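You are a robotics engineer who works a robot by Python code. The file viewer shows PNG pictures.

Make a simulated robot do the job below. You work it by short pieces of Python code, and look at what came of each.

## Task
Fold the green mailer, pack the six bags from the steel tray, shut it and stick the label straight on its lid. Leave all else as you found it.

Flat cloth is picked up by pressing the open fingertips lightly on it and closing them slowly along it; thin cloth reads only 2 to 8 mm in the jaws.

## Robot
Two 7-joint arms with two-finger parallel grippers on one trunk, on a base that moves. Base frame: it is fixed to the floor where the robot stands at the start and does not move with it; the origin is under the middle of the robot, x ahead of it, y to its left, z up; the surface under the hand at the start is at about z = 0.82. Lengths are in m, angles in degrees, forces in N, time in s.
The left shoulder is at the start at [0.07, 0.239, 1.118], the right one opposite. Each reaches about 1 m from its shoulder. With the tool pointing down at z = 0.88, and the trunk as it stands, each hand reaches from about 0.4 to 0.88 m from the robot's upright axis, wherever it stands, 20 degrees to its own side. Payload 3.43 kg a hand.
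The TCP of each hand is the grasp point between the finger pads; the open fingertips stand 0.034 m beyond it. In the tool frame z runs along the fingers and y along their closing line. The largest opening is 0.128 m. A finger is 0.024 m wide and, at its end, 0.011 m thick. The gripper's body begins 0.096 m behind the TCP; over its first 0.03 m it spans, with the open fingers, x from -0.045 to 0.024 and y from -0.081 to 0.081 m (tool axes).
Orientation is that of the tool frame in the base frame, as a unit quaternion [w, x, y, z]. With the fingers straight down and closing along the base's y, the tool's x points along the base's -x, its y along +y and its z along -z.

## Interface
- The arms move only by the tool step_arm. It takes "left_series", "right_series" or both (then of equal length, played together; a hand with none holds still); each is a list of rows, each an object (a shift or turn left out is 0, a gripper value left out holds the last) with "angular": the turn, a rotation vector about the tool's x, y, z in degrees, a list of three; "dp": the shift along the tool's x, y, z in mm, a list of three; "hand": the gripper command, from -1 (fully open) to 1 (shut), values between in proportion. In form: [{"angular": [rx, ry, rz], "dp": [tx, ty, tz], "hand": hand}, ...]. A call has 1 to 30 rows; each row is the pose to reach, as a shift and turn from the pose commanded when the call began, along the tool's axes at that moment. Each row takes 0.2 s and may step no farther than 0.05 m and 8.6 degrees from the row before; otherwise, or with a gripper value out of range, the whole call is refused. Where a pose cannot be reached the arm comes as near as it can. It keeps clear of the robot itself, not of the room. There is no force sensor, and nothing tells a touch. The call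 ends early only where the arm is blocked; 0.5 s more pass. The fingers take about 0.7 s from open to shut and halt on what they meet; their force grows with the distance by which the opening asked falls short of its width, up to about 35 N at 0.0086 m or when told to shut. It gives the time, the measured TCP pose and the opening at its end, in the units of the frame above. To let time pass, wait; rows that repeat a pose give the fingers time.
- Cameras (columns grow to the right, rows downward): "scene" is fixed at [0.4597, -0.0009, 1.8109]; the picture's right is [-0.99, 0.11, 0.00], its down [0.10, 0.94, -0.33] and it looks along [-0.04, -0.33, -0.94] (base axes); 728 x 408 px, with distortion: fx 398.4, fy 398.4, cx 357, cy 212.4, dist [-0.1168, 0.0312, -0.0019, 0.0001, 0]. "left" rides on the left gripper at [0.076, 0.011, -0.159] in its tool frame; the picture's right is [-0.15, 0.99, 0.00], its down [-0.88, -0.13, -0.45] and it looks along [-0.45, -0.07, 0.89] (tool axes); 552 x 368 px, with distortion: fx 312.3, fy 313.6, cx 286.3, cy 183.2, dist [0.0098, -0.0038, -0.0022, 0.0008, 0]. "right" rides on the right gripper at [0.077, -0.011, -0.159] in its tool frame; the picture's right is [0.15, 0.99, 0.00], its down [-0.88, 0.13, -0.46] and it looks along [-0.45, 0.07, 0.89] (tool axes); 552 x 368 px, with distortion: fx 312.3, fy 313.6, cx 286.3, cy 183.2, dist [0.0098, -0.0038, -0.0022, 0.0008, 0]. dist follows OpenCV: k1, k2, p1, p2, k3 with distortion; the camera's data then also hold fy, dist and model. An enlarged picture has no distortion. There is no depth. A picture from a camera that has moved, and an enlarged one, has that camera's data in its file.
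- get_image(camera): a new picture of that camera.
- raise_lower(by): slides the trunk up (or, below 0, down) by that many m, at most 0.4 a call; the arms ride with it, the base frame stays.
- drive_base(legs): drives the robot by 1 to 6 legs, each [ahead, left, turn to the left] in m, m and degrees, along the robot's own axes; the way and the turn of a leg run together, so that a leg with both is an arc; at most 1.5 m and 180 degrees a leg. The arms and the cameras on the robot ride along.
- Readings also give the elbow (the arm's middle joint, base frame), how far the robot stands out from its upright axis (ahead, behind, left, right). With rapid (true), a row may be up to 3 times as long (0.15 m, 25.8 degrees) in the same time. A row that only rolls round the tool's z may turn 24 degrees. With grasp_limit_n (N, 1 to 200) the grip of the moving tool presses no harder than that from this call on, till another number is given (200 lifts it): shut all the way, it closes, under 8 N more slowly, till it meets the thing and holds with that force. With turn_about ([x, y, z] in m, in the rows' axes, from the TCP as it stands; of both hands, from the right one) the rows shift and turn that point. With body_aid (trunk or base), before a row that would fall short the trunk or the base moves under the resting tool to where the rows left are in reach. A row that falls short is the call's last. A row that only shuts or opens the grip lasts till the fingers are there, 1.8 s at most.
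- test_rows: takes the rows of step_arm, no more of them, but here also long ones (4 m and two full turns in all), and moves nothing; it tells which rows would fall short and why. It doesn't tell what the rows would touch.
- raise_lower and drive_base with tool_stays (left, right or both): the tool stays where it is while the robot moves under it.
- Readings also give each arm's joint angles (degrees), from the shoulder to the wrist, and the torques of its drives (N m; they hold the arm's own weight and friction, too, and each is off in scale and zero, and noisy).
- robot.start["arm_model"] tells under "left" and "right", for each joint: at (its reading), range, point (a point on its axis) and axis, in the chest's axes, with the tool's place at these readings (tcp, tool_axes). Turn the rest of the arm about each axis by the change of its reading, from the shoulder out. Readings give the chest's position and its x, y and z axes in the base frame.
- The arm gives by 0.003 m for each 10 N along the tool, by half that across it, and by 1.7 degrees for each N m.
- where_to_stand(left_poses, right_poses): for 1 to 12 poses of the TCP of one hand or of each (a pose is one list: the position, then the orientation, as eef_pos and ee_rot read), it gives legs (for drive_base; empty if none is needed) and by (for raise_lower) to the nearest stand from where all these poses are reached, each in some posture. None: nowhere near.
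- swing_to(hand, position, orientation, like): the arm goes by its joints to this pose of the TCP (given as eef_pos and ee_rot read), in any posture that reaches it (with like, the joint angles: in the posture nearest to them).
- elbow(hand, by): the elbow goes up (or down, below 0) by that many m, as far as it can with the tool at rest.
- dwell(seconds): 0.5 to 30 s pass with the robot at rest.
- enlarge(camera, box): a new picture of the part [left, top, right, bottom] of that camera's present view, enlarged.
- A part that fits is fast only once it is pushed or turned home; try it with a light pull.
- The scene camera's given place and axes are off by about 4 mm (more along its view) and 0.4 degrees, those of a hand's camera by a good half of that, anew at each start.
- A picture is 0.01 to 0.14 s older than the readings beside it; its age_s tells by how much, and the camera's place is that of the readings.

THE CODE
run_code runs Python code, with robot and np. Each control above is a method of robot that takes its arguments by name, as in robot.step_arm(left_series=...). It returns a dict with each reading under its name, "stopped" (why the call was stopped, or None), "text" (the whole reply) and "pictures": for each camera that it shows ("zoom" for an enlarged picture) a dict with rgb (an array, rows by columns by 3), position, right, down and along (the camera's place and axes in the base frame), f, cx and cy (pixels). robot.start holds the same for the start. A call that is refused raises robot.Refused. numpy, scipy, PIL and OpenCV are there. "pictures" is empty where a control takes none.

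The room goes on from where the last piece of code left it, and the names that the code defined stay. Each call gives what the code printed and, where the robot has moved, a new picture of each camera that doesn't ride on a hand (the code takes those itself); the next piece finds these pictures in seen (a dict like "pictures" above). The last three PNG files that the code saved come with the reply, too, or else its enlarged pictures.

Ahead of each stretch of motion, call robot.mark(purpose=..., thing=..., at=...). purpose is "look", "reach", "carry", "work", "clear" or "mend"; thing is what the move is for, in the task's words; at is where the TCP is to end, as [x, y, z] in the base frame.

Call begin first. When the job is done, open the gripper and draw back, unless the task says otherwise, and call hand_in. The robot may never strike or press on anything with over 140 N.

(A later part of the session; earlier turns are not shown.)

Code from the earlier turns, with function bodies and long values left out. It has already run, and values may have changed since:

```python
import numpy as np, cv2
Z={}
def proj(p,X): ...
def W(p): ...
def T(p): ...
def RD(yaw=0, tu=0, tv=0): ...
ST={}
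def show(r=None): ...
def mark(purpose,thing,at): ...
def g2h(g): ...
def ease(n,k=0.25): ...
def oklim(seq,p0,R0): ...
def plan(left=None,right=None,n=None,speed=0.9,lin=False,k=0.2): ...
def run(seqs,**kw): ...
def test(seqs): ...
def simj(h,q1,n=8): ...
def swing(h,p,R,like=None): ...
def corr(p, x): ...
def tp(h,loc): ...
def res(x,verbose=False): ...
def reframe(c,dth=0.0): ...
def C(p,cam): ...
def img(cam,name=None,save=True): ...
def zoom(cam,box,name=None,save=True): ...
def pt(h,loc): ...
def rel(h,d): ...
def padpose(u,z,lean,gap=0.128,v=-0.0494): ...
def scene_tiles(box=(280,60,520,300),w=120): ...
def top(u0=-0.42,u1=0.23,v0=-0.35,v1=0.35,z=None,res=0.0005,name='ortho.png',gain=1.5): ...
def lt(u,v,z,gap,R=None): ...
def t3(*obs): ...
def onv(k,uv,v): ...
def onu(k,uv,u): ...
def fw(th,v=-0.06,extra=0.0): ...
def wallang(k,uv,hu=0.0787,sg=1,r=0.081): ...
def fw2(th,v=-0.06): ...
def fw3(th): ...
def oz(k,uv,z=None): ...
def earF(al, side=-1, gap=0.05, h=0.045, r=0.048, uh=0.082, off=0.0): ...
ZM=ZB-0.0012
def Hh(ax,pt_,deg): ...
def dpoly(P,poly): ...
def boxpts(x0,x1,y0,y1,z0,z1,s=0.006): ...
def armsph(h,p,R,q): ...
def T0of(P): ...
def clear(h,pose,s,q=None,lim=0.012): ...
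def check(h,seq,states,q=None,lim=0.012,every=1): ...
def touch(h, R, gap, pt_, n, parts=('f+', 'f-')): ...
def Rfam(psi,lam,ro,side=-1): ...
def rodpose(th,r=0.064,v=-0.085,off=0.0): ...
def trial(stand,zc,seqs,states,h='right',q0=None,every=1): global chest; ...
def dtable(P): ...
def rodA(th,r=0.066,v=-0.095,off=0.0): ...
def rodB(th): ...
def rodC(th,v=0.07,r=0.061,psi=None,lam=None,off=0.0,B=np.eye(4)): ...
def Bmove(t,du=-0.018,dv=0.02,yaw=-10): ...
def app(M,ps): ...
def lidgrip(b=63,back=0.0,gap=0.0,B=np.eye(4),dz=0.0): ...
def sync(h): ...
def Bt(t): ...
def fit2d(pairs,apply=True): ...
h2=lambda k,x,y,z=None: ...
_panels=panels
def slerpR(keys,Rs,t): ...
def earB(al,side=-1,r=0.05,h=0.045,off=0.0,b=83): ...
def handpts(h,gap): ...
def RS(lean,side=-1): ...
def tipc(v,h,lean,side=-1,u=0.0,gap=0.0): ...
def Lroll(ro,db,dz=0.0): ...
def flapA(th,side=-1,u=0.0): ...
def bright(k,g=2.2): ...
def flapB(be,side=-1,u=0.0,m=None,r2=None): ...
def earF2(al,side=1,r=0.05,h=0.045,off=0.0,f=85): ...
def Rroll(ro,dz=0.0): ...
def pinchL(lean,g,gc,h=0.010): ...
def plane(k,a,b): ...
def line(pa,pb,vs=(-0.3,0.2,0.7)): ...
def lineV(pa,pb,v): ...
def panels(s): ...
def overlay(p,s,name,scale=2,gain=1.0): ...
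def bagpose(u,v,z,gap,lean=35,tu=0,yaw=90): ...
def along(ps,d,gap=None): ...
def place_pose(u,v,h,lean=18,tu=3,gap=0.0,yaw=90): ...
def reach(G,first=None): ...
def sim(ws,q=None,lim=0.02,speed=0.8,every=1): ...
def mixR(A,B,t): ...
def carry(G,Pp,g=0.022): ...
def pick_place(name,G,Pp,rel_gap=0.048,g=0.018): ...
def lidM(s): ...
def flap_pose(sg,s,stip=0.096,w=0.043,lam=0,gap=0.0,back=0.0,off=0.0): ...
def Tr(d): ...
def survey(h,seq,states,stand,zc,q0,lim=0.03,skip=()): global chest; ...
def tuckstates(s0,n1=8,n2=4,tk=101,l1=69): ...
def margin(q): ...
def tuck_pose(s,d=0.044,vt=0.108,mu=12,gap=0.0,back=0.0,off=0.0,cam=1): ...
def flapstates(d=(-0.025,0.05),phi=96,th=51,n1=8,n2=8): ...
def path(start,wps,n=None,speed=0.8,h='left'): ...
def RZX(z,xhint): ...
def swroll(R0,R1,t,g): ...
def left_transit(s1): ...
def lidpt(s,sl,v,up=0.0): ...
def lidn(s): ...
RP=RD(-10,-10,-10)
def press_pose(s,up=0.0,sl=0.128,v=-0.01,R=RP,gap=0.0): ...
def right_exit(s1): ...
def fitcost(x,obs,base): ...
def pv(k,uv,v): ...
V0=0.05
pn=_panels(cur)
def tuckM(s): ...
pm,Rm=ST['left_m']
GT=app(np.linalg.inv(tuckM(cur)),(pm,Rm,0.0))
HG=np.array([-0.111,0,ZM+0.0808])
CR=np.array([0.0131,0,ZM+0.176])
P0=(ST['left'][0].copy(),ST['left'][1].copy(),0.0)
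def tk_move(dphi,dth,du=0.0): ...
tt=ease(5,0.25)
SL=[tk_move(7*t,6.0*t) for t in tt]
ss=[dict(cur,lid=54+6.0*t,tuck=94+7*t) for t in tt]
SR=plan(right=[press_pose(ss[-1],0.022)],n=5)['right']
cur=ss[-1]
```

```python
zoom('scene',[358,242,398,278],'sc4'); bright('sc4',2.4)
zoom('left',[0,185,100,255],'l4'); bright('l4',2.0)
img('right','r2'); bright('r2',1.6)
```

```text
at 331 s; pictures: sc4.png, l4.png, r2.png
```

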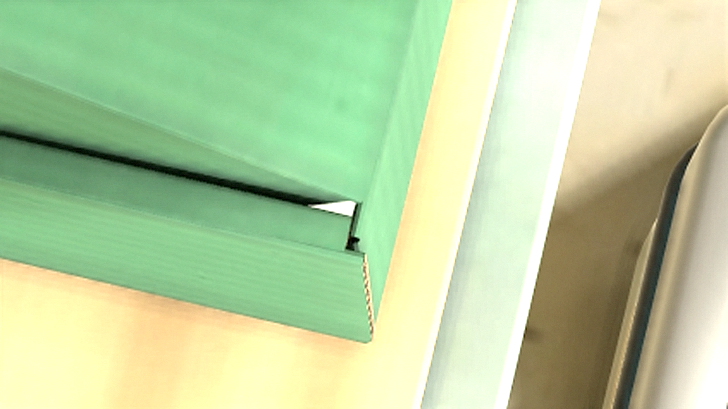

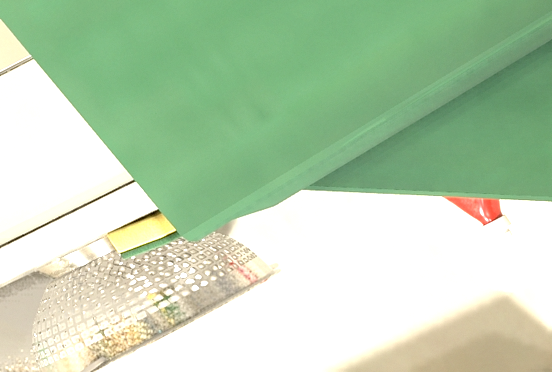

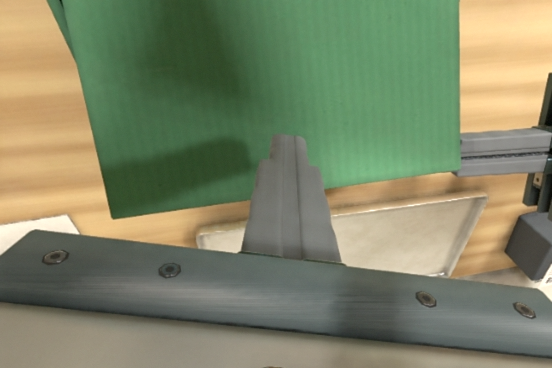

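```python
print('hinge by scene',[np.round(oz('sc4',uv,ZM+0.092),4) for uv in [(360,200),(385,120),(415,30)]],'outer wall top end',np.round(oz('sc4',(364,253),ZM+0.093),4),'foot',np.round(oz('sc4',(372,341),ZM+0.010),4),np.round(oz('sc4',(452,10),ZM+0.010),4))
TILT=4.4
Bt=Tr([-0.0418,0.05,0])@Hh([0,1,0],[0.0805,0,ZM],TILT)
cur=dict(cur,B=Bt,b=90.5,lid=63.2-TILT-0.5,tuck=97.5); pn=_panels(cur)
print('f',pn['f'][1]-[0,0,ZM],'hinge',pn['b'][1]-[0,0,ZM],'tuck',pn['tuck'][3]-[0,0,ZM],'oL',pn['oL'][1:3]-[0,0,ZM])
RB=RD(-8,-14,-8)
def back_pose(u,h=0.03,v=0.13): return (touch('right',RB,0.0,[u,v,ZM+h],[-1,0,0]),RB,0.0)
pb=back_pose(-0.128)
RW=[(np.array([-0.095,0.07,1.02]),mixR(RP,RB,0.5),0.0),(pb[0]+[-0.016,-0.008,0.055],RB,0.0),pb]
S=plan(right=RW,speed=0.7); check('right',S['right'],cur,lim=0.015); test(S)
```

```text
hinge by scene [array([-0.113 ,  0.184 ,  0.9262]), array([-0.114 ,  0.1667,  0.9262]), array([-0.1155,  0.147 ,  0.9262])] outer wall top end [-0.1163  0.1944  0.9272] foot [-0.1228  0.1945  0.8442] [-0.1225  0.1181  0.8442]
f [0.0482 0.192  0.0802] hinge [-0.1131  0.192   0.0927] tuck [0.0482 0.158  0.0926] oL [[ 0.0449  0.196   0.0803]
 [-0.1156  0.196   0.0926]]
r 0 [-0.038  0.041  1.037] [  93   24 -117  127 -118   62  -58] 
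r 1 [-0.066  0.055  1.031] [  91   21 -117  130 -122   66  -51] 
r 2 [-0.091  0.068  1.022] [  89   17 -117  133 -126   69  -46] 
r 3 [-0.117  0.083  1.009] [  86   13 -118  134 -129   73  -41] 
r 4 [-0.142  0.098  0.99 ] [  83    9 -119  134 -133   77  -36] 
r 5 [-0.161  0.112  0.968] [  79    5 -121  133 -136   79  -34] 
r 6 [-0.165  0.119  0.943] [  77    4 -122  130 -139   79  -33] 
r 7 [-0.157  0.124  0.914] [  74    4 -124  125 -141   77  -35] 
r 8 [-0.149  0.125  0.897] [  73    4 -125  123 -142   75  -36] f+/b:10 f-/b:11
9 rows: every row is in reach
at 331 s; pictures: scene
```

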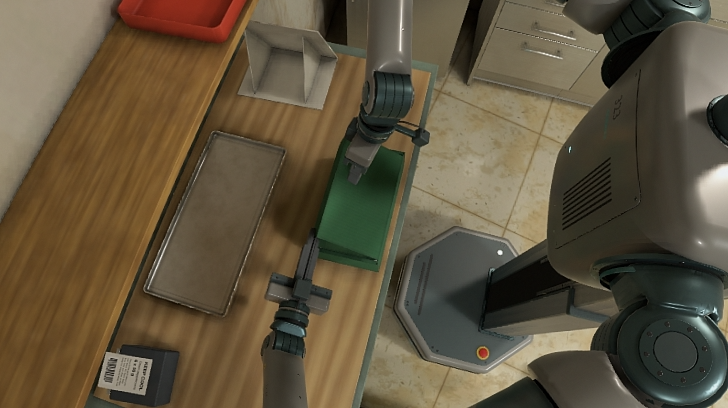

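```python
pe=back_pose(-0.1135)
S=plan(right=RW,speed=0.75)
S['right']+=[(pb[0]+(pe[0]-pb[0])*t,RB,0.0) for t in (0.4,0.75,1.0)]
mark('mend','back wall of the mailer, to widen the opening for the tuck flap',pe[0])
r=run(S); show()
img('left','l2'); bright('l2',1.8)
zoom('left',[200,40,350,150],'l3'); bright('l3',2.0)
zoom('scene',[350,215,410,280],'sc4'); bright('sc4',2.2)
```

```text
left T [0.0368 0.1946 0.9611] err mm [ 2.5 -0.1 -1.5] rot err [ 0.  -1.   0.5] gap 0.0017 q [71.4, 43.3, -126.9, 88.3, 30.6, 43.5, 8.6] tau [16.12, 5.97, 5.87, 2.43, -0.2, 2.01, 0.77] elb [-0.12  0.59  1.27]
right T [-0.1381  0.1261  0.8988] err mm [-3.5  0.7  1.9] rot err [0.  0.6 0.2] gap 0.0 q [73.8, 4.4, -124.6, 121.4, -140.7, 73.2, -38.1] tau [25.46, 1.05, 4.68, 2.6, -1.81, 0.91, -0.19] elb [-0.02 -0.17  1.26]
t 334.0 stopped None base [-0.0133, -0.1518, -21.1] chest [-0.497  0.08   1.394]
at 334 s; pictures: scene, l2.png, l3.png, sc4.png
```

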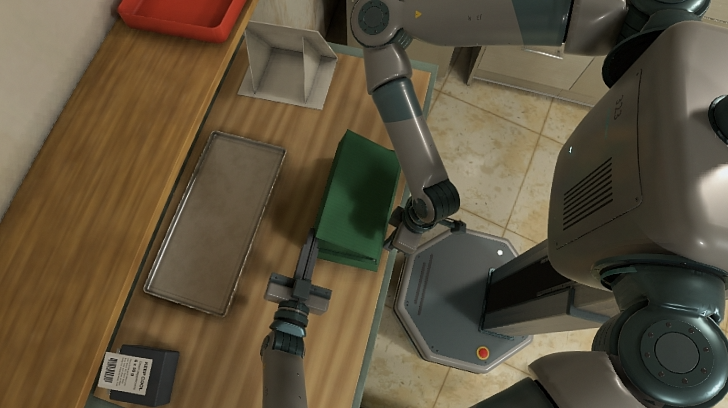

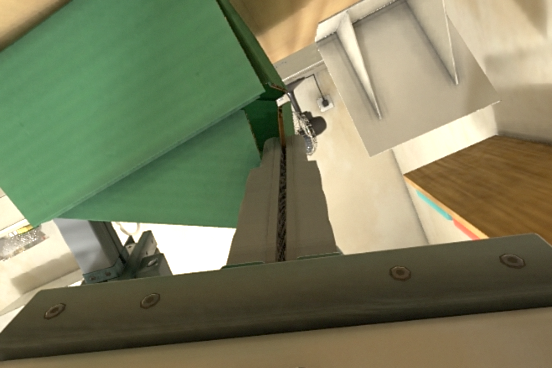

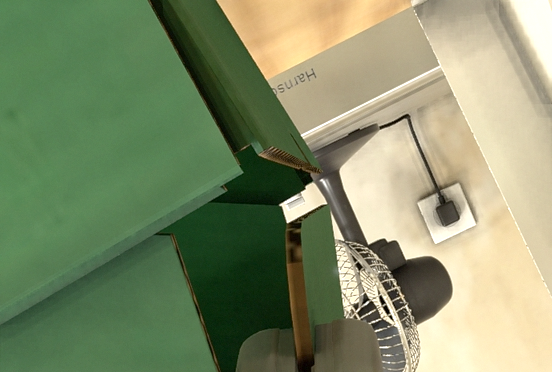

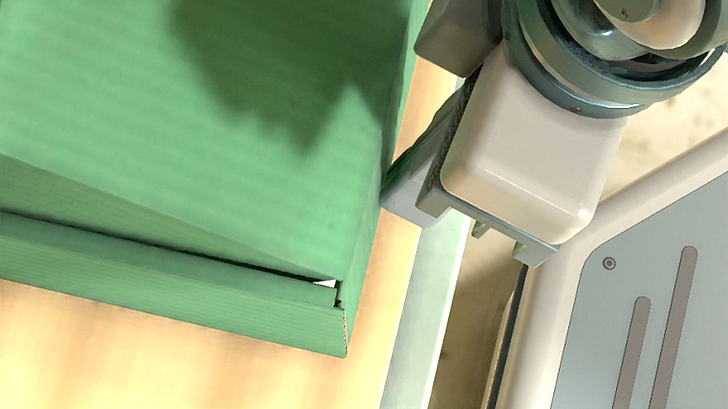

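```python
def gapm(k,fn,ff,tn,tf):
    a,b,c,d=pv(k,fn,V0+0.141),pv(k,ff,V0-0.141),pv(k,tn,V0+0.108),pv(k,tf,V0-0.108)
    print('rim',a,b,'tip',c,d,'rim-tip mm',np.round((a[0]-c[0])*1000,1),np.round((b[0]-d[0])*1000,1))
gapm('l3',(260,152),(318,172),(294,224),(329,205))
print('side wall near top front',pv('l3',(242,171),V0+0.147),'back',pv('l2',(31,228),V0+0.147))
print('dust flap corner',pv('l3',(173,234),V0+0.136))
print('lid edge',pv('l2',(60,217),V0+0.136),pv('l2',(234,227),V0+0.136))
zoom('scene',[362,245,392,275],'sc4'); bright('sc4',2.4)
img('right','r2'); bright('r2',1.6)
zoom('left',[245,75,315,125],'l4'); bright('l4',2.2)
```

```text
rim [0.048  0.0798] [0.0515 0.0781] tip [0.0465 0.0919] [0.0506 0.0918] rim-tip mm 1.5 0.9
side wall near top front [0.0447 0.0815] back [-0.1136  0.0923]
dust flap corner [0.0294 0.0849]
lid edge [-0.1037  0.0939] [-0.0086  0.1444]
at 334 s; pictures: sc4.png, r2.png, l4.png
```

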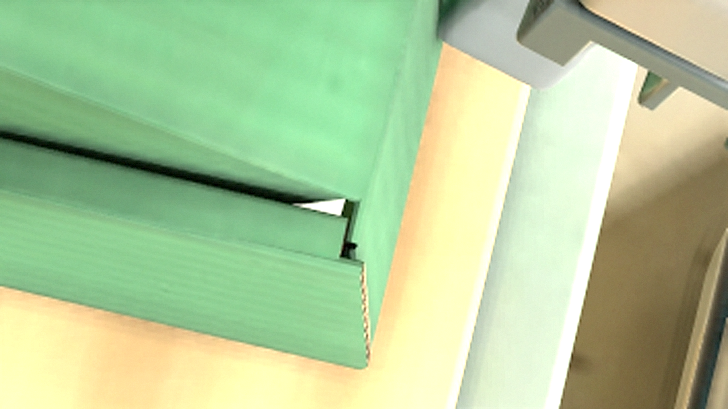

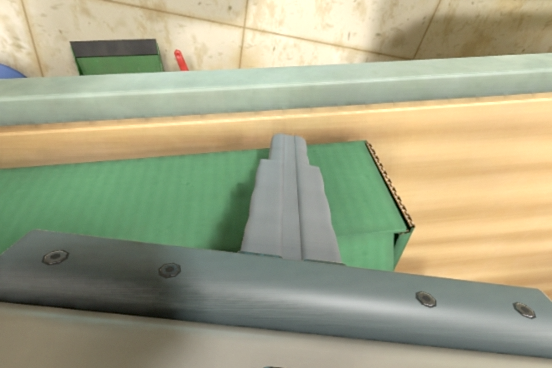

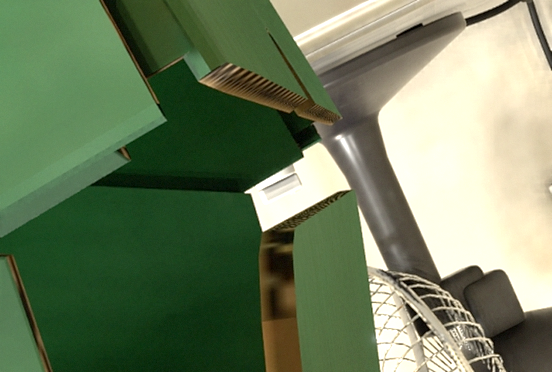

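```python
print('rim inner',pv('l4',(198,80),V0+0.141),pv('l4',(331,124),V0-0.141),'tuck outer',pv('l4',(295,230),V0+0.108),pv('l4',(355,191),V0-0.108))
p0=ST['right'][0].copy()
r=run({'right':[(p0+[d,0,0],RB,0.0) for d in (0.0025,0.005,0.0065)]}); show()
zoom('left',[245,75,315,125],'l4'); bright('l4',2.2)
zoom('scene',[360,245,390,275],'sc4'); bright('sc4',2.4)
img('left','l2'); bright('l2',1.8)
```

```text
rim inner [0.0476 0.0799] [0.0512 0.0789] tuck outer [0.0479 0.0922] [0.0507 0.0917]
left T [0.038  0.1941 0.9619] err mm [ 3.8 -0.7 -0.7] rot err [ 0.2 -1.3  0.6] gap 0.0017 q [71.4, 43.3, -126.8, 88.3, 30.6, 43.3, 8.5] tau [14.99, 5.64, 5.23, 3.51, -0.27, 2.23, 0.83] elb [-0.12  0.59  1.27]
right T [-0.131   0.1256  0.8962] err mm [-2.9  0.1 -0.7] rot err [-0.1  0.7  0.2] gap 0.0 q [74.0, 4.6, -124.6, 120.6, -140.2, 72.4, -38.9] tau [26.82, 1.36, 5.3, 1.29, -2.21, 1.02, -0.25] elb [-0.03 -0.17  1.26]
t 335.2 stopped None base [-0.0133, -0.1518, -21.1] chest [-0.497  0.081  1.394]
at 335 s; pictures: scene, l4.png, sc4.png, l2.png
```

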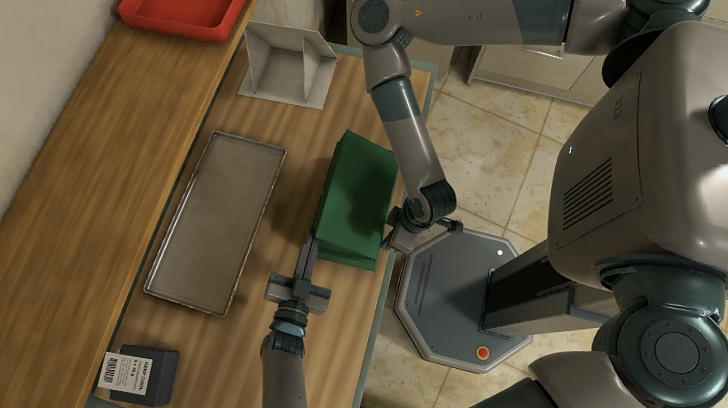

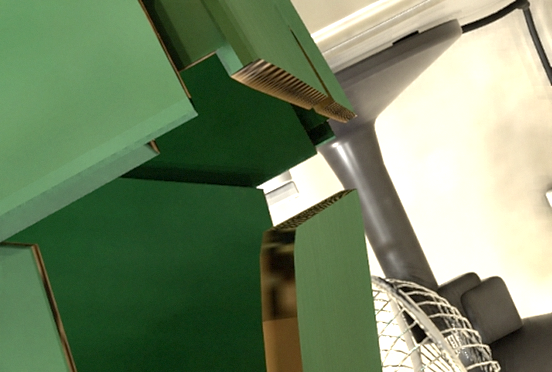

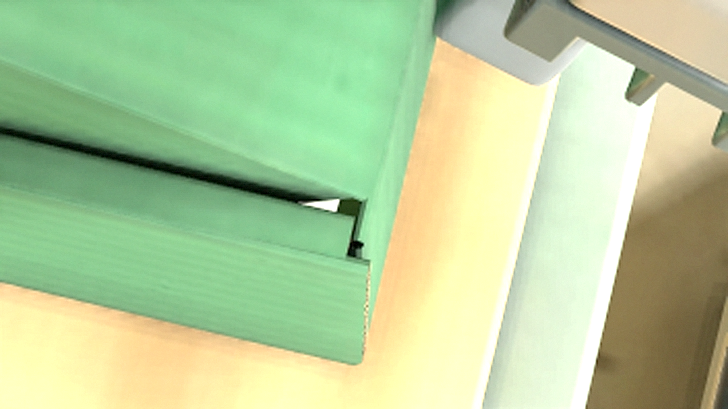

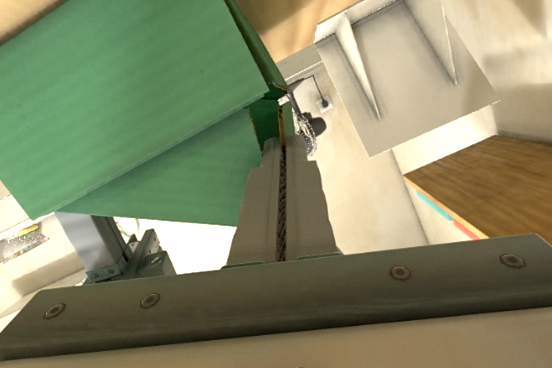

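```python
print('rim inner',pv('l4',(230,76),V0+0.141),pv('l4',(344,123),V0-0.141),'tuck outer',pv('l4',(296,229),V0+0.108),pv('l4',(356,189),V0-0.108))
print('side wall near top front',pv('l4',(197,114),V0+0.147),'back',pv('l2',(32,220),V0+0.147))
print('dust flap corner',pv('l4',(35,246),V0+0.136))
print('lid edge',pv('l2',(60,211),V0+0.136),pv('l2',(234,226),V0+0.136))
```

```text
rim inner [0.0514 0.0811] [0.0557 0.0789] tuck outer [0.0497 0.0925] [0.053  0.0907]
side wall near top front [0.0485 0.0827] back [-0.1082  0.0881]
dust flap corner [0.0329 0.0853]
lid edge [-0.0996  0.0903] [-0.0069  0.1438]
at 335 s; pictures: none, as the robot has not moved
```

```python
HG=np.array([-0.1098,0,ZM+0.0864]); P0=(ST['left'][0].copy(),ST['left'][1].copy(),0.0); p0=ST['right'][0].copy()
tt=ease(6,0.25)
SL=[app(Tr([-0.0008*min(1,2*t),0,0])@Hh([0,1,0],HG,8.2*t),P0) for t in tt]; SR=[(p0+[0.0012*min(1,2*t),0,0],RB,0.0) for t in tt]
test({'left':SL,'right':SR})
mark('work','tuck flap of the mailer lid',SL[-1][0])
r=run({'left':SL,'right':SR}); show()
zoom('left',[235,85,335,165],'l4'); bright('l4',2.2)
zoom('scene',[295,130,400,280],'sc4'); bright('sc4',2.0)
img('left','l2'); bright('l2',1.8)
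```

```text
6 rows: every row is in reach
left T [0.0402 0.1949 0.9427] err mm [2.2 0.1 1.1] rot err [-0.  -1.4  1. ] gap 0.0018 q [69.5, 41.5, -126.2, 83.8, 28.3, 46.0, 18.3] tau [15.08, 5.08, 5.22, 2.89, -0.37, 2.11, 0.82] elb [-0.12  0.58  1.26]
right T [-0.1301  0.1253  0.898 ] err mm [-3.2 -0.1  1.1] rot err [0.  0.8 0.2] gap 0.0 q [74.1, 4.7, -124.5, 120.6, -140.2, 72.2, -39.1] tau [26.09, 0.97, 4.81, 1.59, -2.24, 1.1, -0.18] elb [-0.03 -0.17  1.26]
t 336.9 stopped None base [-0.0133, -0.1518, -21.1] chest [-0.497  0.08   1.393]
at 337 s; pictures: scene, l4.png, sc4.png, l2.png
```

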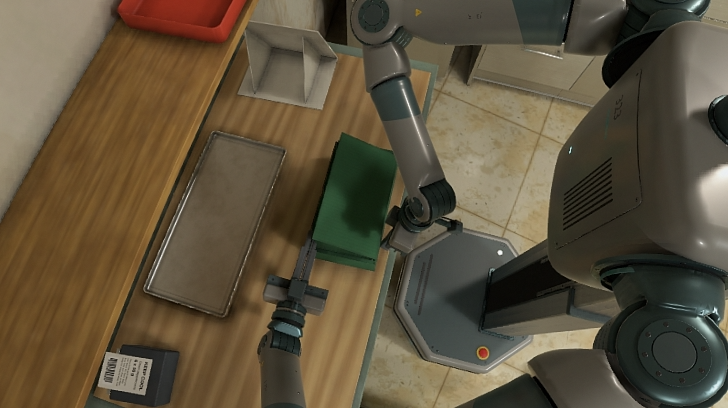

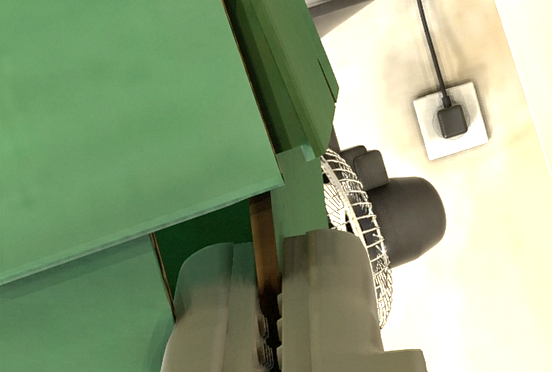

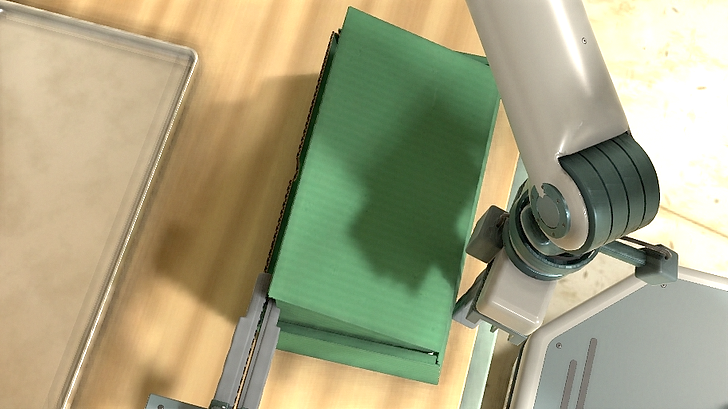

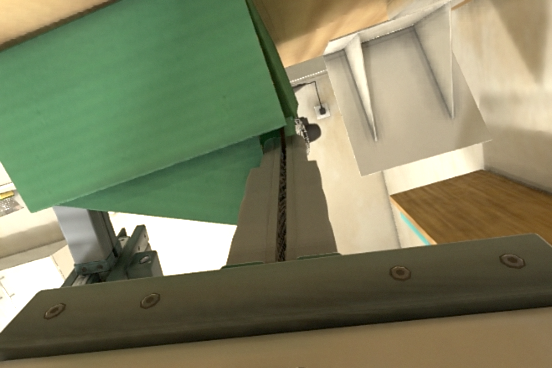

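```python
a,b=pv('l2',(58,205),V0+0.136),pv('l2',(236,223),V0+0.136); print(a,b,90-np.degrees(np.arctan2(b[1]-a[1],b[0]-a[0])))
print('side wall near top front',pv('l4',(284,185),V0+0.147),'back',pv('l2',(31,212),V0+0.147),'rim',pv('l4',(311,160),V0+0.141))
print('scene: hinge/outer wall',np.round(oz('sc4',(440,366),ZM+0.086),4),'lid front corners',np.round(oz('sc4',(349,6),ZM+0.135),4),np.round(oz('sc4',(268,298),ZM+0.135),4),'rim far',np.round(oz('sc4',(333,33),ZM+0.081),4))
cur=dict(cur,B=Tr([-0.0298,0.05,0])@Hh([0,1,0],[0.0805,0,ZM],1.2),b=88.5,lid=72.0,tuck=97.5,f=87); pn=_panels(cur)
print('f',pn['f'][1]-[0,0,ZM],'hinge',pn['b'][1]-[0,0,ZM],'crease',pn['lid'][1]-[0,0,ZM],'tuck',pn['tuck'][3]-[0,0,ZM])
overlay(Z['l2'],cur,'ov.png',gain=1.6,scale=2); overlay(Z['sc4'],cur,'ov3.png',gain=1.6,scale=1.5)
```

```text
[-0.1003  0.087 ] [0.001  0.1298] 67.0955822470015
side wall near top front [0.0492 0.0814] back [-0.108   0.0852] rim [0.0529 0.08  ]
scene: hinge/outer wall [-0.1108  0.1949  0.9202] lid front corners [ 0.0442 -0.088   0.9692] [0.0359 0.1869 0.9692] rim far [ 0.0612 -0.0871  0.9152]
f [0.0548 0.192  0.0806] hinge [-0.1089  0.192   0.0841] crease [0.0368 0.185  0.1323] tuck [0.0506 0.158  0.0601]
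at 337 s; pictures: ov.png, ov3.png
```

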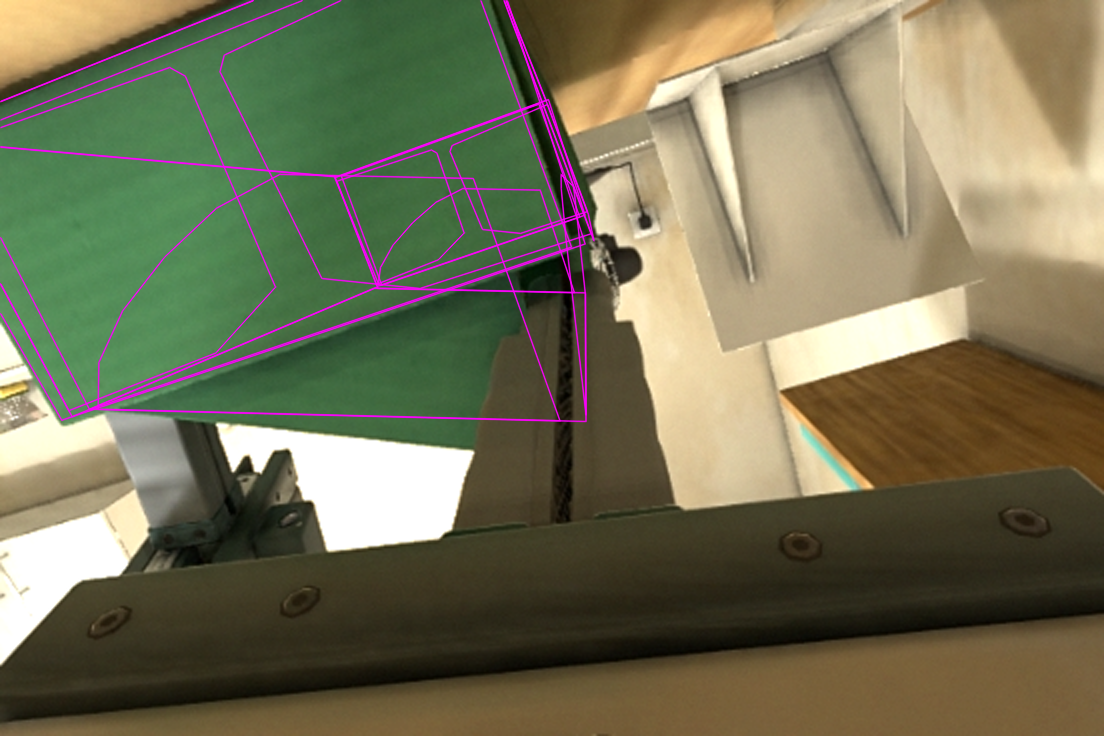

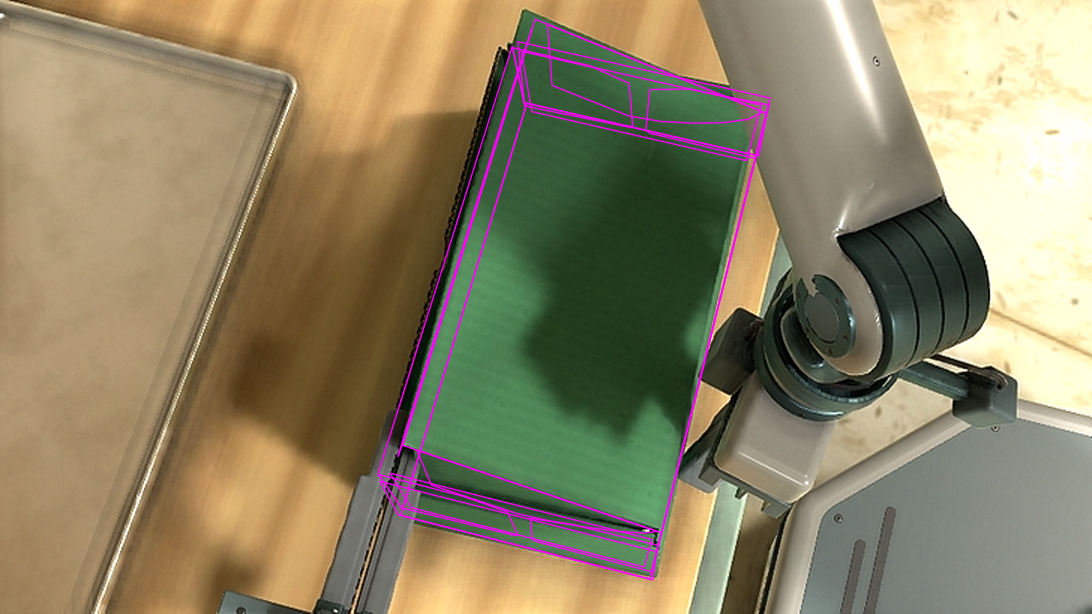

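```python
cur=dict(cur,B=Tr([-0.028,0.05,0])@Hh([0,0,1],[0,0,0],1.2)@Hh([0,1,0],[0.0805,0,ZM],0.7),b=88.5,lid=67.9,tuck=97.5,f=87); pn=_panels(cur)
print('hinge',pn['b'][1]-[0,0,ZM],'crease',pn['lid'][1]-[0,0,ZM],'tuck',pn['tuck'][3]-[0,0,ZM])
p0=ST['right'][0].copy(); pp=press_pose(cur,0.0,v=0.0)
RW=[(p0+[-0.014,-0.002,0.008],RB,0.0),(p0+[-0.018,-0.015,0.07],RB,0.0),(np.array([-0.085,0.08,1.012]),mixR(RB,RP,0.5),0.0),(pp[0]+[-0.012,0.003,0.022],RP,0.0),(pp[0]+[-0.001,0,0.004],RP,0.0)]
S=plan(right=RW,speed=0.75); S['right']+=[pp]
check('right',S['right'],cur,lim=0.012)
mark('reach','mailer lid',pp[0])
r=run(S); show()
img('left','l2'); bright('l2',1.8)
zoom('left',[180,100,340,260],'l4'); bright('l4',2.0)
```

```text
hinge [-0.1108  0.1903  0.0827] crease [0.0307 0.1863 0.1425] tuck [0.0508 0.1597 0.0716]
r 0 [-0.141  0.123  0.906] [  74    5 -124  123 -141   74  -37] f+/b:11
r 1 [-0.144  0.117  0.938] [  77    5 -123  127 -138   76  -36] 
r 2 [-0.145  0.109  0.969] [  80    7 -120  131 -135   78  -36] 
r 3 [-0.127  0.098  0.991] [  84   10 -119  132 -132   75  -39] 
r 4 [-0.095  0.085  1.008] [  87   14 -118  131 -128   70  -44] 
r 5 [-0.066  0.071  1.018] [  90   18 -117  128 -124   66  -50] 
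r 6 [-0.033  0.057  1.024] [  92   21 -118  125 -120   61  -57] 
r 7 [-0.008  0.047  1.026] [  93   23 -118  121 -116   58  -62] 
r 8 [0.001 0.045 1.009] [  91   23 -119  119 -117   57  -64] f+/lid:7 f-/lid:5
r 9 [0.002 0.045 1.005] [  91   23 -119  118 -117   57  -64] f+/lid:2 f-/lid:1
left T [0.0377 0.196  0.9414] err mm [-0.2  1.2 -0.2] rot err [-0.1 -0.5 -0. ] gap 0.0017 q [69.9, 41.3, -126.9, 83.7, 27.8, 46.8, 19.4] tau [17.79, 6.13, 6.87, -0.5, 0.35, 1.62, 0.5] elb [-0.12  0.58  1.26]
right T [0.0018 0.0443 1.0082] err mm [-0.3 -0.6  3.5] rot err [-0.  -0.  -0.1] gap 0.0 q [91.6, 22.1, -118.8, 119.4, -117.4, 57.6, -62.7] tau [24.17, 1.81, 3.34, 1.26, -0.67, -0.12, -0.26] elb [-0.02 -0.3   1.39]
t 339.6 stopped None base [-0.0133, -0.1518, -21.1] chest [-0.495  0.08   1.392]
at 341 s; pictures: scene, l2.png, l4.png
```

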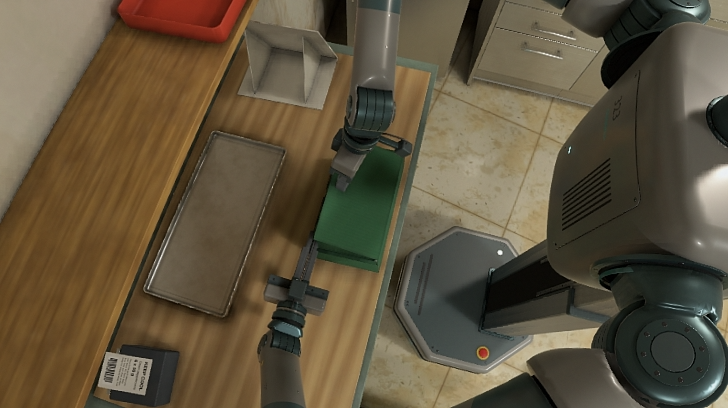

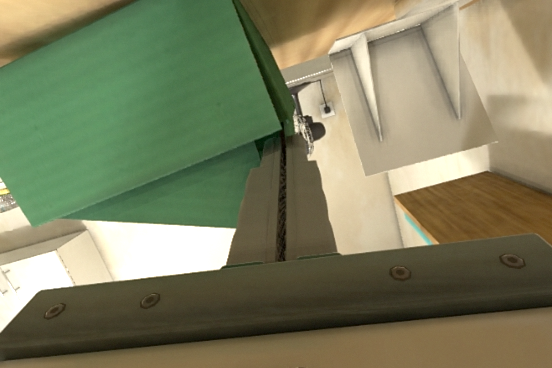

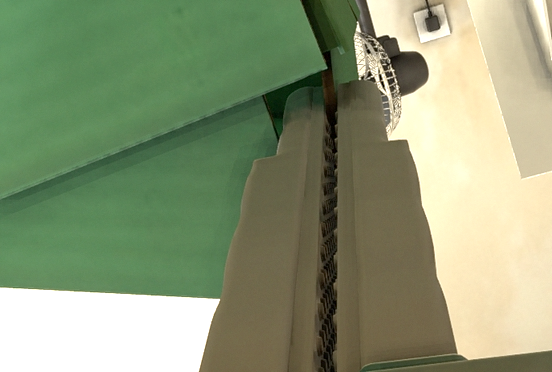

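```python
p,R=ST['left']; p=p.copy()
mark('clear','tuck flap of the mailer lid',p-R[:,2]*0.05)
r=run({'left':[(p+[0.0015,0,0],R,0.008),(p+[0.0025,0,0],R,0.008),(p+[0.0025,0,0],R,0.008)]}); show()
img('left','l2'); bright('l2',1.8)
zoom('left',[235,85,335,165],'l4'); bright('l4',2.2)
```

```text
left T [0.0392 0.1943 0.941 ] err mm [-1.2 -0.4 -0.6] rot err [-0.3 -0.1 -0.1] gap 0.0081 q [69.9, 41.0, -127.0, 83.2, 27.8, 47.2, 20.0] tau [20.11, 6.9, 7.34, -1.67, 0.62, 1.08, 0.31] elb [-0.12  0.58  1.26]
right T [0.0015 0.0438 1.0073] err mm [-0.5 -1.1  2.6] rot err [-0.1 -0.3 -0.2] gap 0.0 q [91.5, 22.2, -118.9, 119.5, -117.7, 57.7, -62.5] tau [24.82, 0.29, 3.62, 2.63, -0.35, -0.28, -0.18] elb [-0.03 -0.3   1.39]
t 341.4 stopped None base [-0.0133, -0.1518, -21.1] chest [-0.495  0.08   1.392]
at 342 s; pictures: scene, l2.png, l4.png
```

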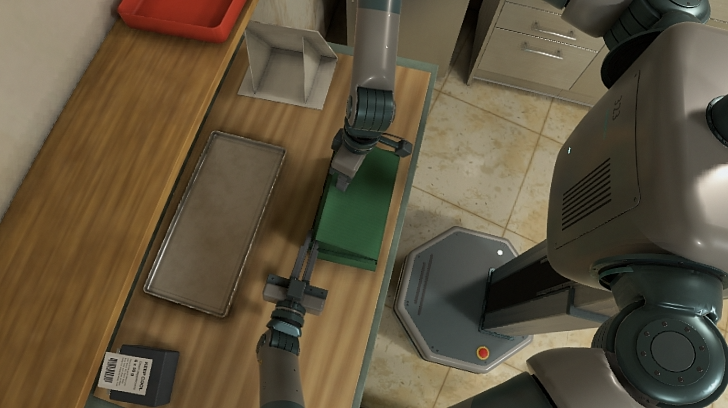

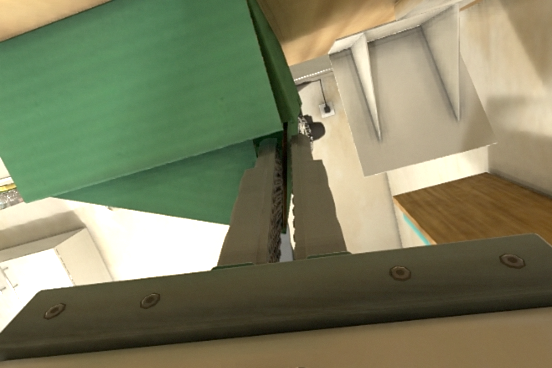

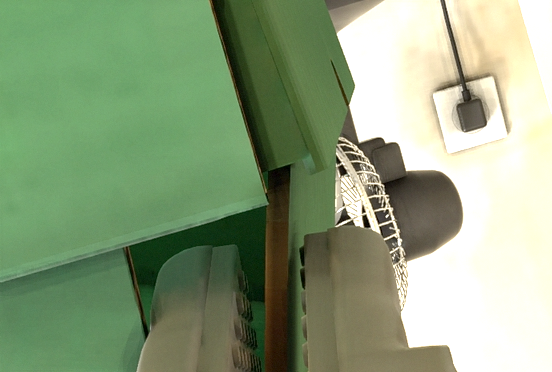

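```python
print('side wall top front',pv('l4',(268,203),V0+0.147),'back',pv('l2',(23,203),V0+0.147),'rim',pv('l4',(313,172),V0+0.141))
p,R=ST['left']; p=p.copy()
SL=[(p-R[:,2]*d,R,0.008) for d in (0.006,0.018,0.034,0.052,0.066)]
r=run({'left':SL})
cur=dict(cur,B=Tr([-0.028,0.05,0])@Hh([0,0,1],[0,0,0],1.2),b=87.5,lid=69.0,tuck=96,f=86)
ss=[dict(cur,lid=69+(95.0-69)*t) for t in ease(8,0.2)]
SR=[press_pose(s,0.0,v=0.0) for s in ss]
print(np.round(SR[0][0]-ST['right'][0],4),np.round(SR[-1][0],4),oklim(SR,*ST['right']))
img('left','l2'); bright('l2',1.8)
zoom('scene',[295,130,400,280],'sc4',save=False); overlay(Z['sc4'],cur,'ov3.png',gain=1.6,scale=1.5); overlay(Z['l2'],cur,'ov.png',gain=1.6,scale=2)
```

```text
side wall top front [0.0463 0.081 ] back [-0.1107  0.0801] rim [0.0519 0.0796]
[-0.001  -0.     -0.0052] [0.012  0.0451 0.9479] True
at 344 s; pictures: scene, l2.png, ov3.png, ov.png
```

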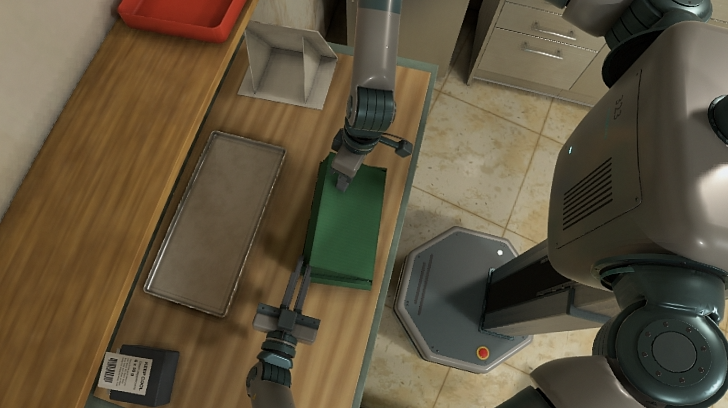

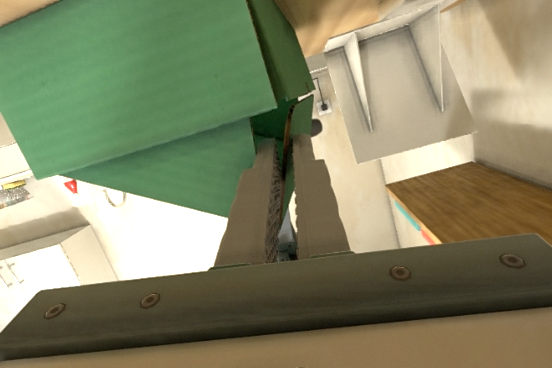

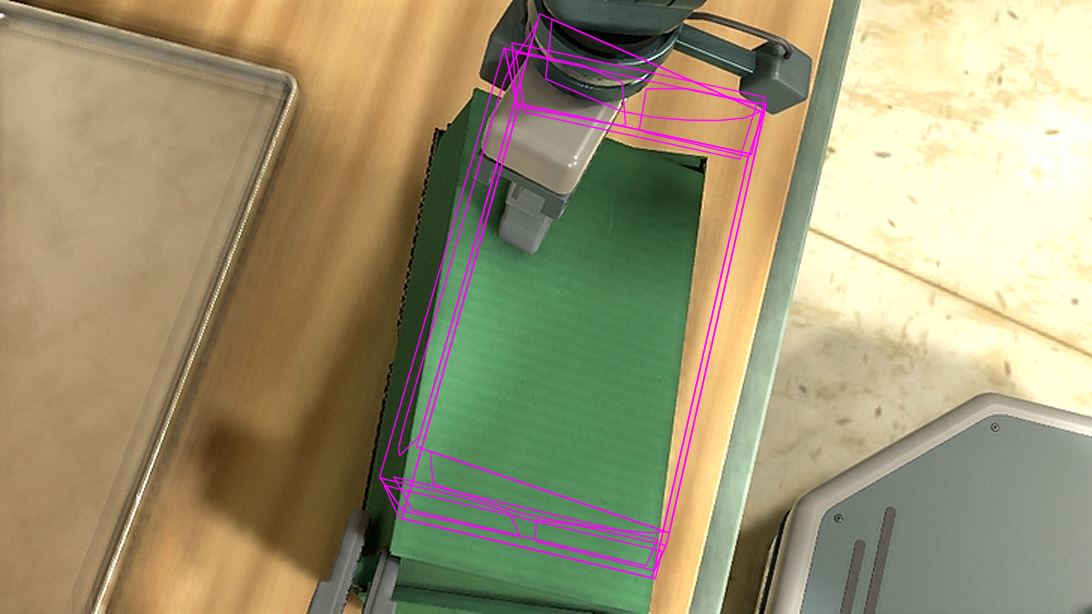

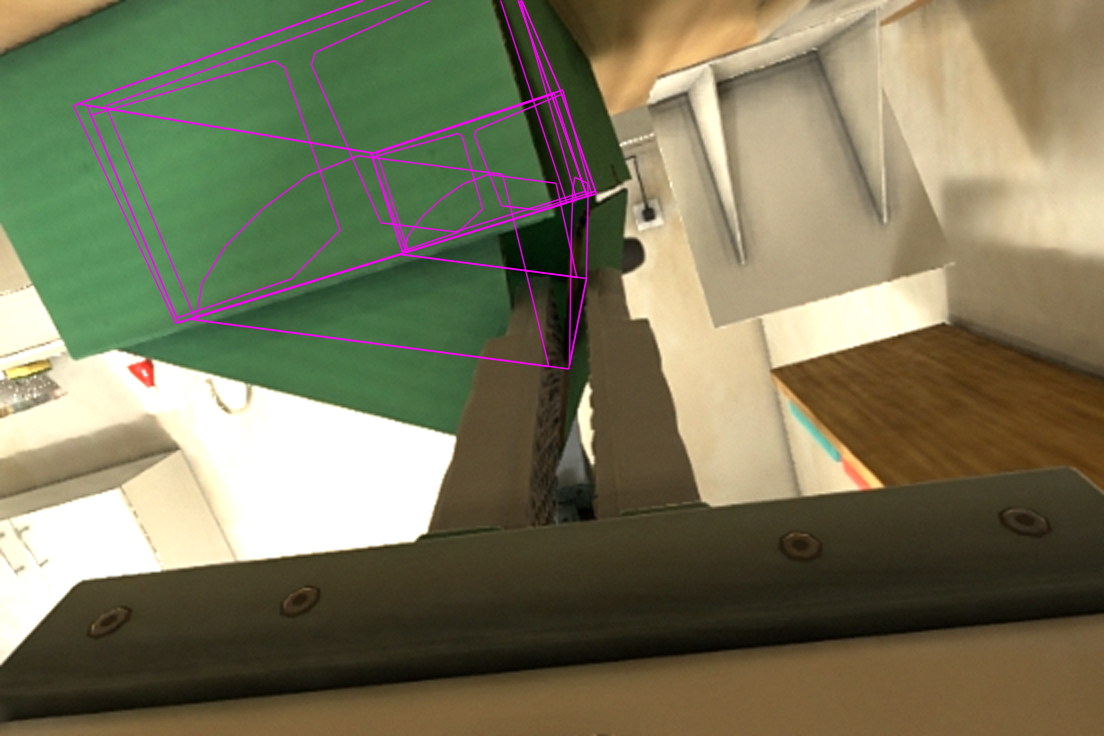

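```python
show()
zoom('left',[250,65,340,145],'l4'); bright('l4',2.4)
zoom('scene',[285,235,385,300],'sc4'); bright('sc4',2.0)
zoom('scene',[300,140,400,215],'sc5'); bright('sc5',2.0)
```

```text
left T [0.0384 0.2568 0.9537] err mm [-0.2 -2.6 -1.5] rot err [-0.2 -0.6  0.4] gap 0.0101 q [69.3, 47.4, -124.4, 81.8, 20.5, 52.1, 24.7] tau [18.12, 9.69, 7.19, -1.25, 0.41, 1.45, 0.52] elb [-0.15  0.61  1.27]
right T [0.0003 0.0454 1.0066] err mm [-1.8  0.4  1.9] rot err [ 0.  -0.1 -0.2] gap 0.0 q [91.3, 22.2, -118.9, 119.4, -118.0, 57.5, -62.5] tau [23.56, 2.29, 2.46, 1.2, -0.31, 0.24, -0.25] elb [-0.03 -0.3   1.39]
t 343.8 stopped None base [-0.0133, -0.1518, -21.1] chest [-0.497  0.081  1.394]
at 344 s; pictures: l4.png, sc4.png, sc5.png
```

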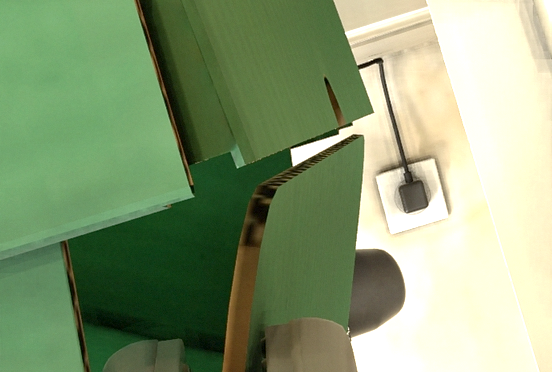

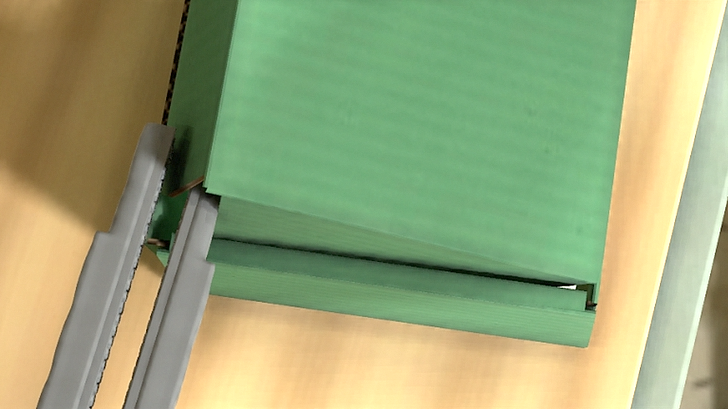

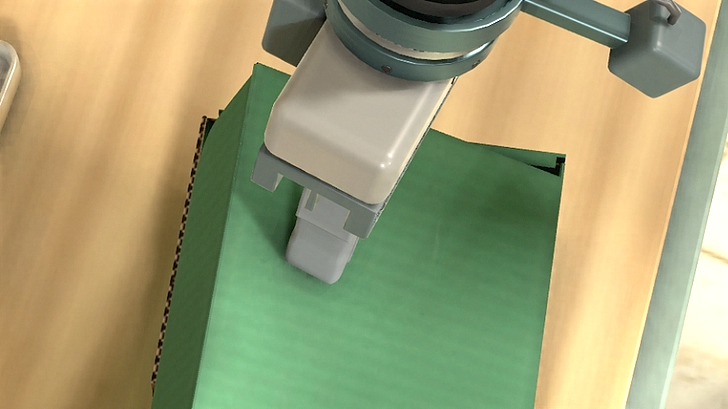

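```python
from scipy.optimize import least_squares
def mk(x,base): return dict(base,B=Tr([x[0],x[1],0])@Hh([0,0,1],[0,0,0],x[2])@Hh([0,1,0],[0.0805,0,ZM],x[7]),lid=x[3],tuck=x[4],b=x[5],f=x[6])
def fitbox(obs,x0,base,pri=(0,0,0,0,0,0.5,0.5,1.0)):
    def res(x):
        pn=_panels(mk(x,base)); r=[]
        for k,name,i,uv in obs:
            P=W(pn[name][i:i+1]); d=((P-Z[k]['position'])@Z[k]['along'])[0]
            r+=list((proj(Z[k],P)[0]-uv)*d/Z[k]['f']*1000)
        return np.r_[r,(x-x0)*np.array(pri)]
    o=least_squares(res,np.array(x0,float),x_scale=[.001,.001,1,1,1,1,1,1]); print('fit',np.round(o.x,4),'res mm',np.round(o.fun[:-8],1)); return mk(o.x,base)
obs=[('sc5','f',2,(205,118)),('sc5','lid',2,(257,65)),('sc5','b',2,(562,163)),('sc4','lid',1,(208,191)),('sc4','b',1,(592,305)),('sc4','base',3,(586,345)),('sc4','f',1,(147,245)),
     ('l4','f',1,(240,167)),('l4','f',2,(370,113)),('l4','tuck',3,(266,187)),('l4','tuck',4,(360,135)),('l2','oL',2,(38,177))]
cur=fitbox(obs,[-0.012,0.1,9,66,90,87,86,0],cur)
overlay(Z['l4'],cur,'ov.png',gain=2.2,scale=2); overlay(Z['sc4'],cur,'ov2.png',gain=1.8,scale=1.5)
pm,Rm=ST['left_m']; g=app(np.linalg.inv(tuckM(cur)),(pm+Rm[:,2]*0.034,Rm,0.0)); print('tips in tuck frame',np.round(g[0]-[-.313,0,ZM],4),np.round(g[1],3))
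pn=_panels(cur); print('f',pn['f'][1:3]-[0,0,ZM],'hinge',pn['b'][1:3]-[0,0,ZM],'crease',pn['lid'][1:3]-[0,0,ZM],'tuck',pn['tuck'][3:5]-[0,0,ZM])
pm,Rm=ST['right_m']; print('right tip in lid frame',np.round(app(np.linalg.inv(lidM(cur)),(pm+Rm[:,2]*0.034,Rm,0.0))[0]-[-.1595,0,ZM],4))
```

```text
fit [-0.017   0.1065  6.8595 63.8302 95.8191 88.2962 86.2016  0.2465] res mm [-0.4 -0.2 -0.8 -0.5  0.  -0.5 -0.6  0.4  1.7 -0.7 -1.7  0.5 -0.7 -1.4 -0.7 -0.4  0.   2.1 -0.2 -0.4  0.1  0.8 -1.7  0.7]
tips in tuck frame [-0.0427  0.1094  0.0009] [[-0.96  -0.23  -0.157]
 [ 0.186 -0.11  -0.976]
 [ 0.207 -0.967  0.149]]
f [[ 0.0498  0.2576  0.0806]
 [ 0.0837 -0.0244  0.0806]] hinge [[-0.1142  0.2379  0.0815]
 [-0.0803 -0.0441  0.0815]] crease [[ 0.0217  0.2471  0.1526]
 [ 0.0539 -0.0209  0.1526]] tuck [[0.052  0.2236 0.0844]
 [0.0778 0.0091 0.0844]]
right tip in lid frame [-0.1131 -0.0577 -0.0062]
at 344 s; pictures: ov.png, ov2.png
```

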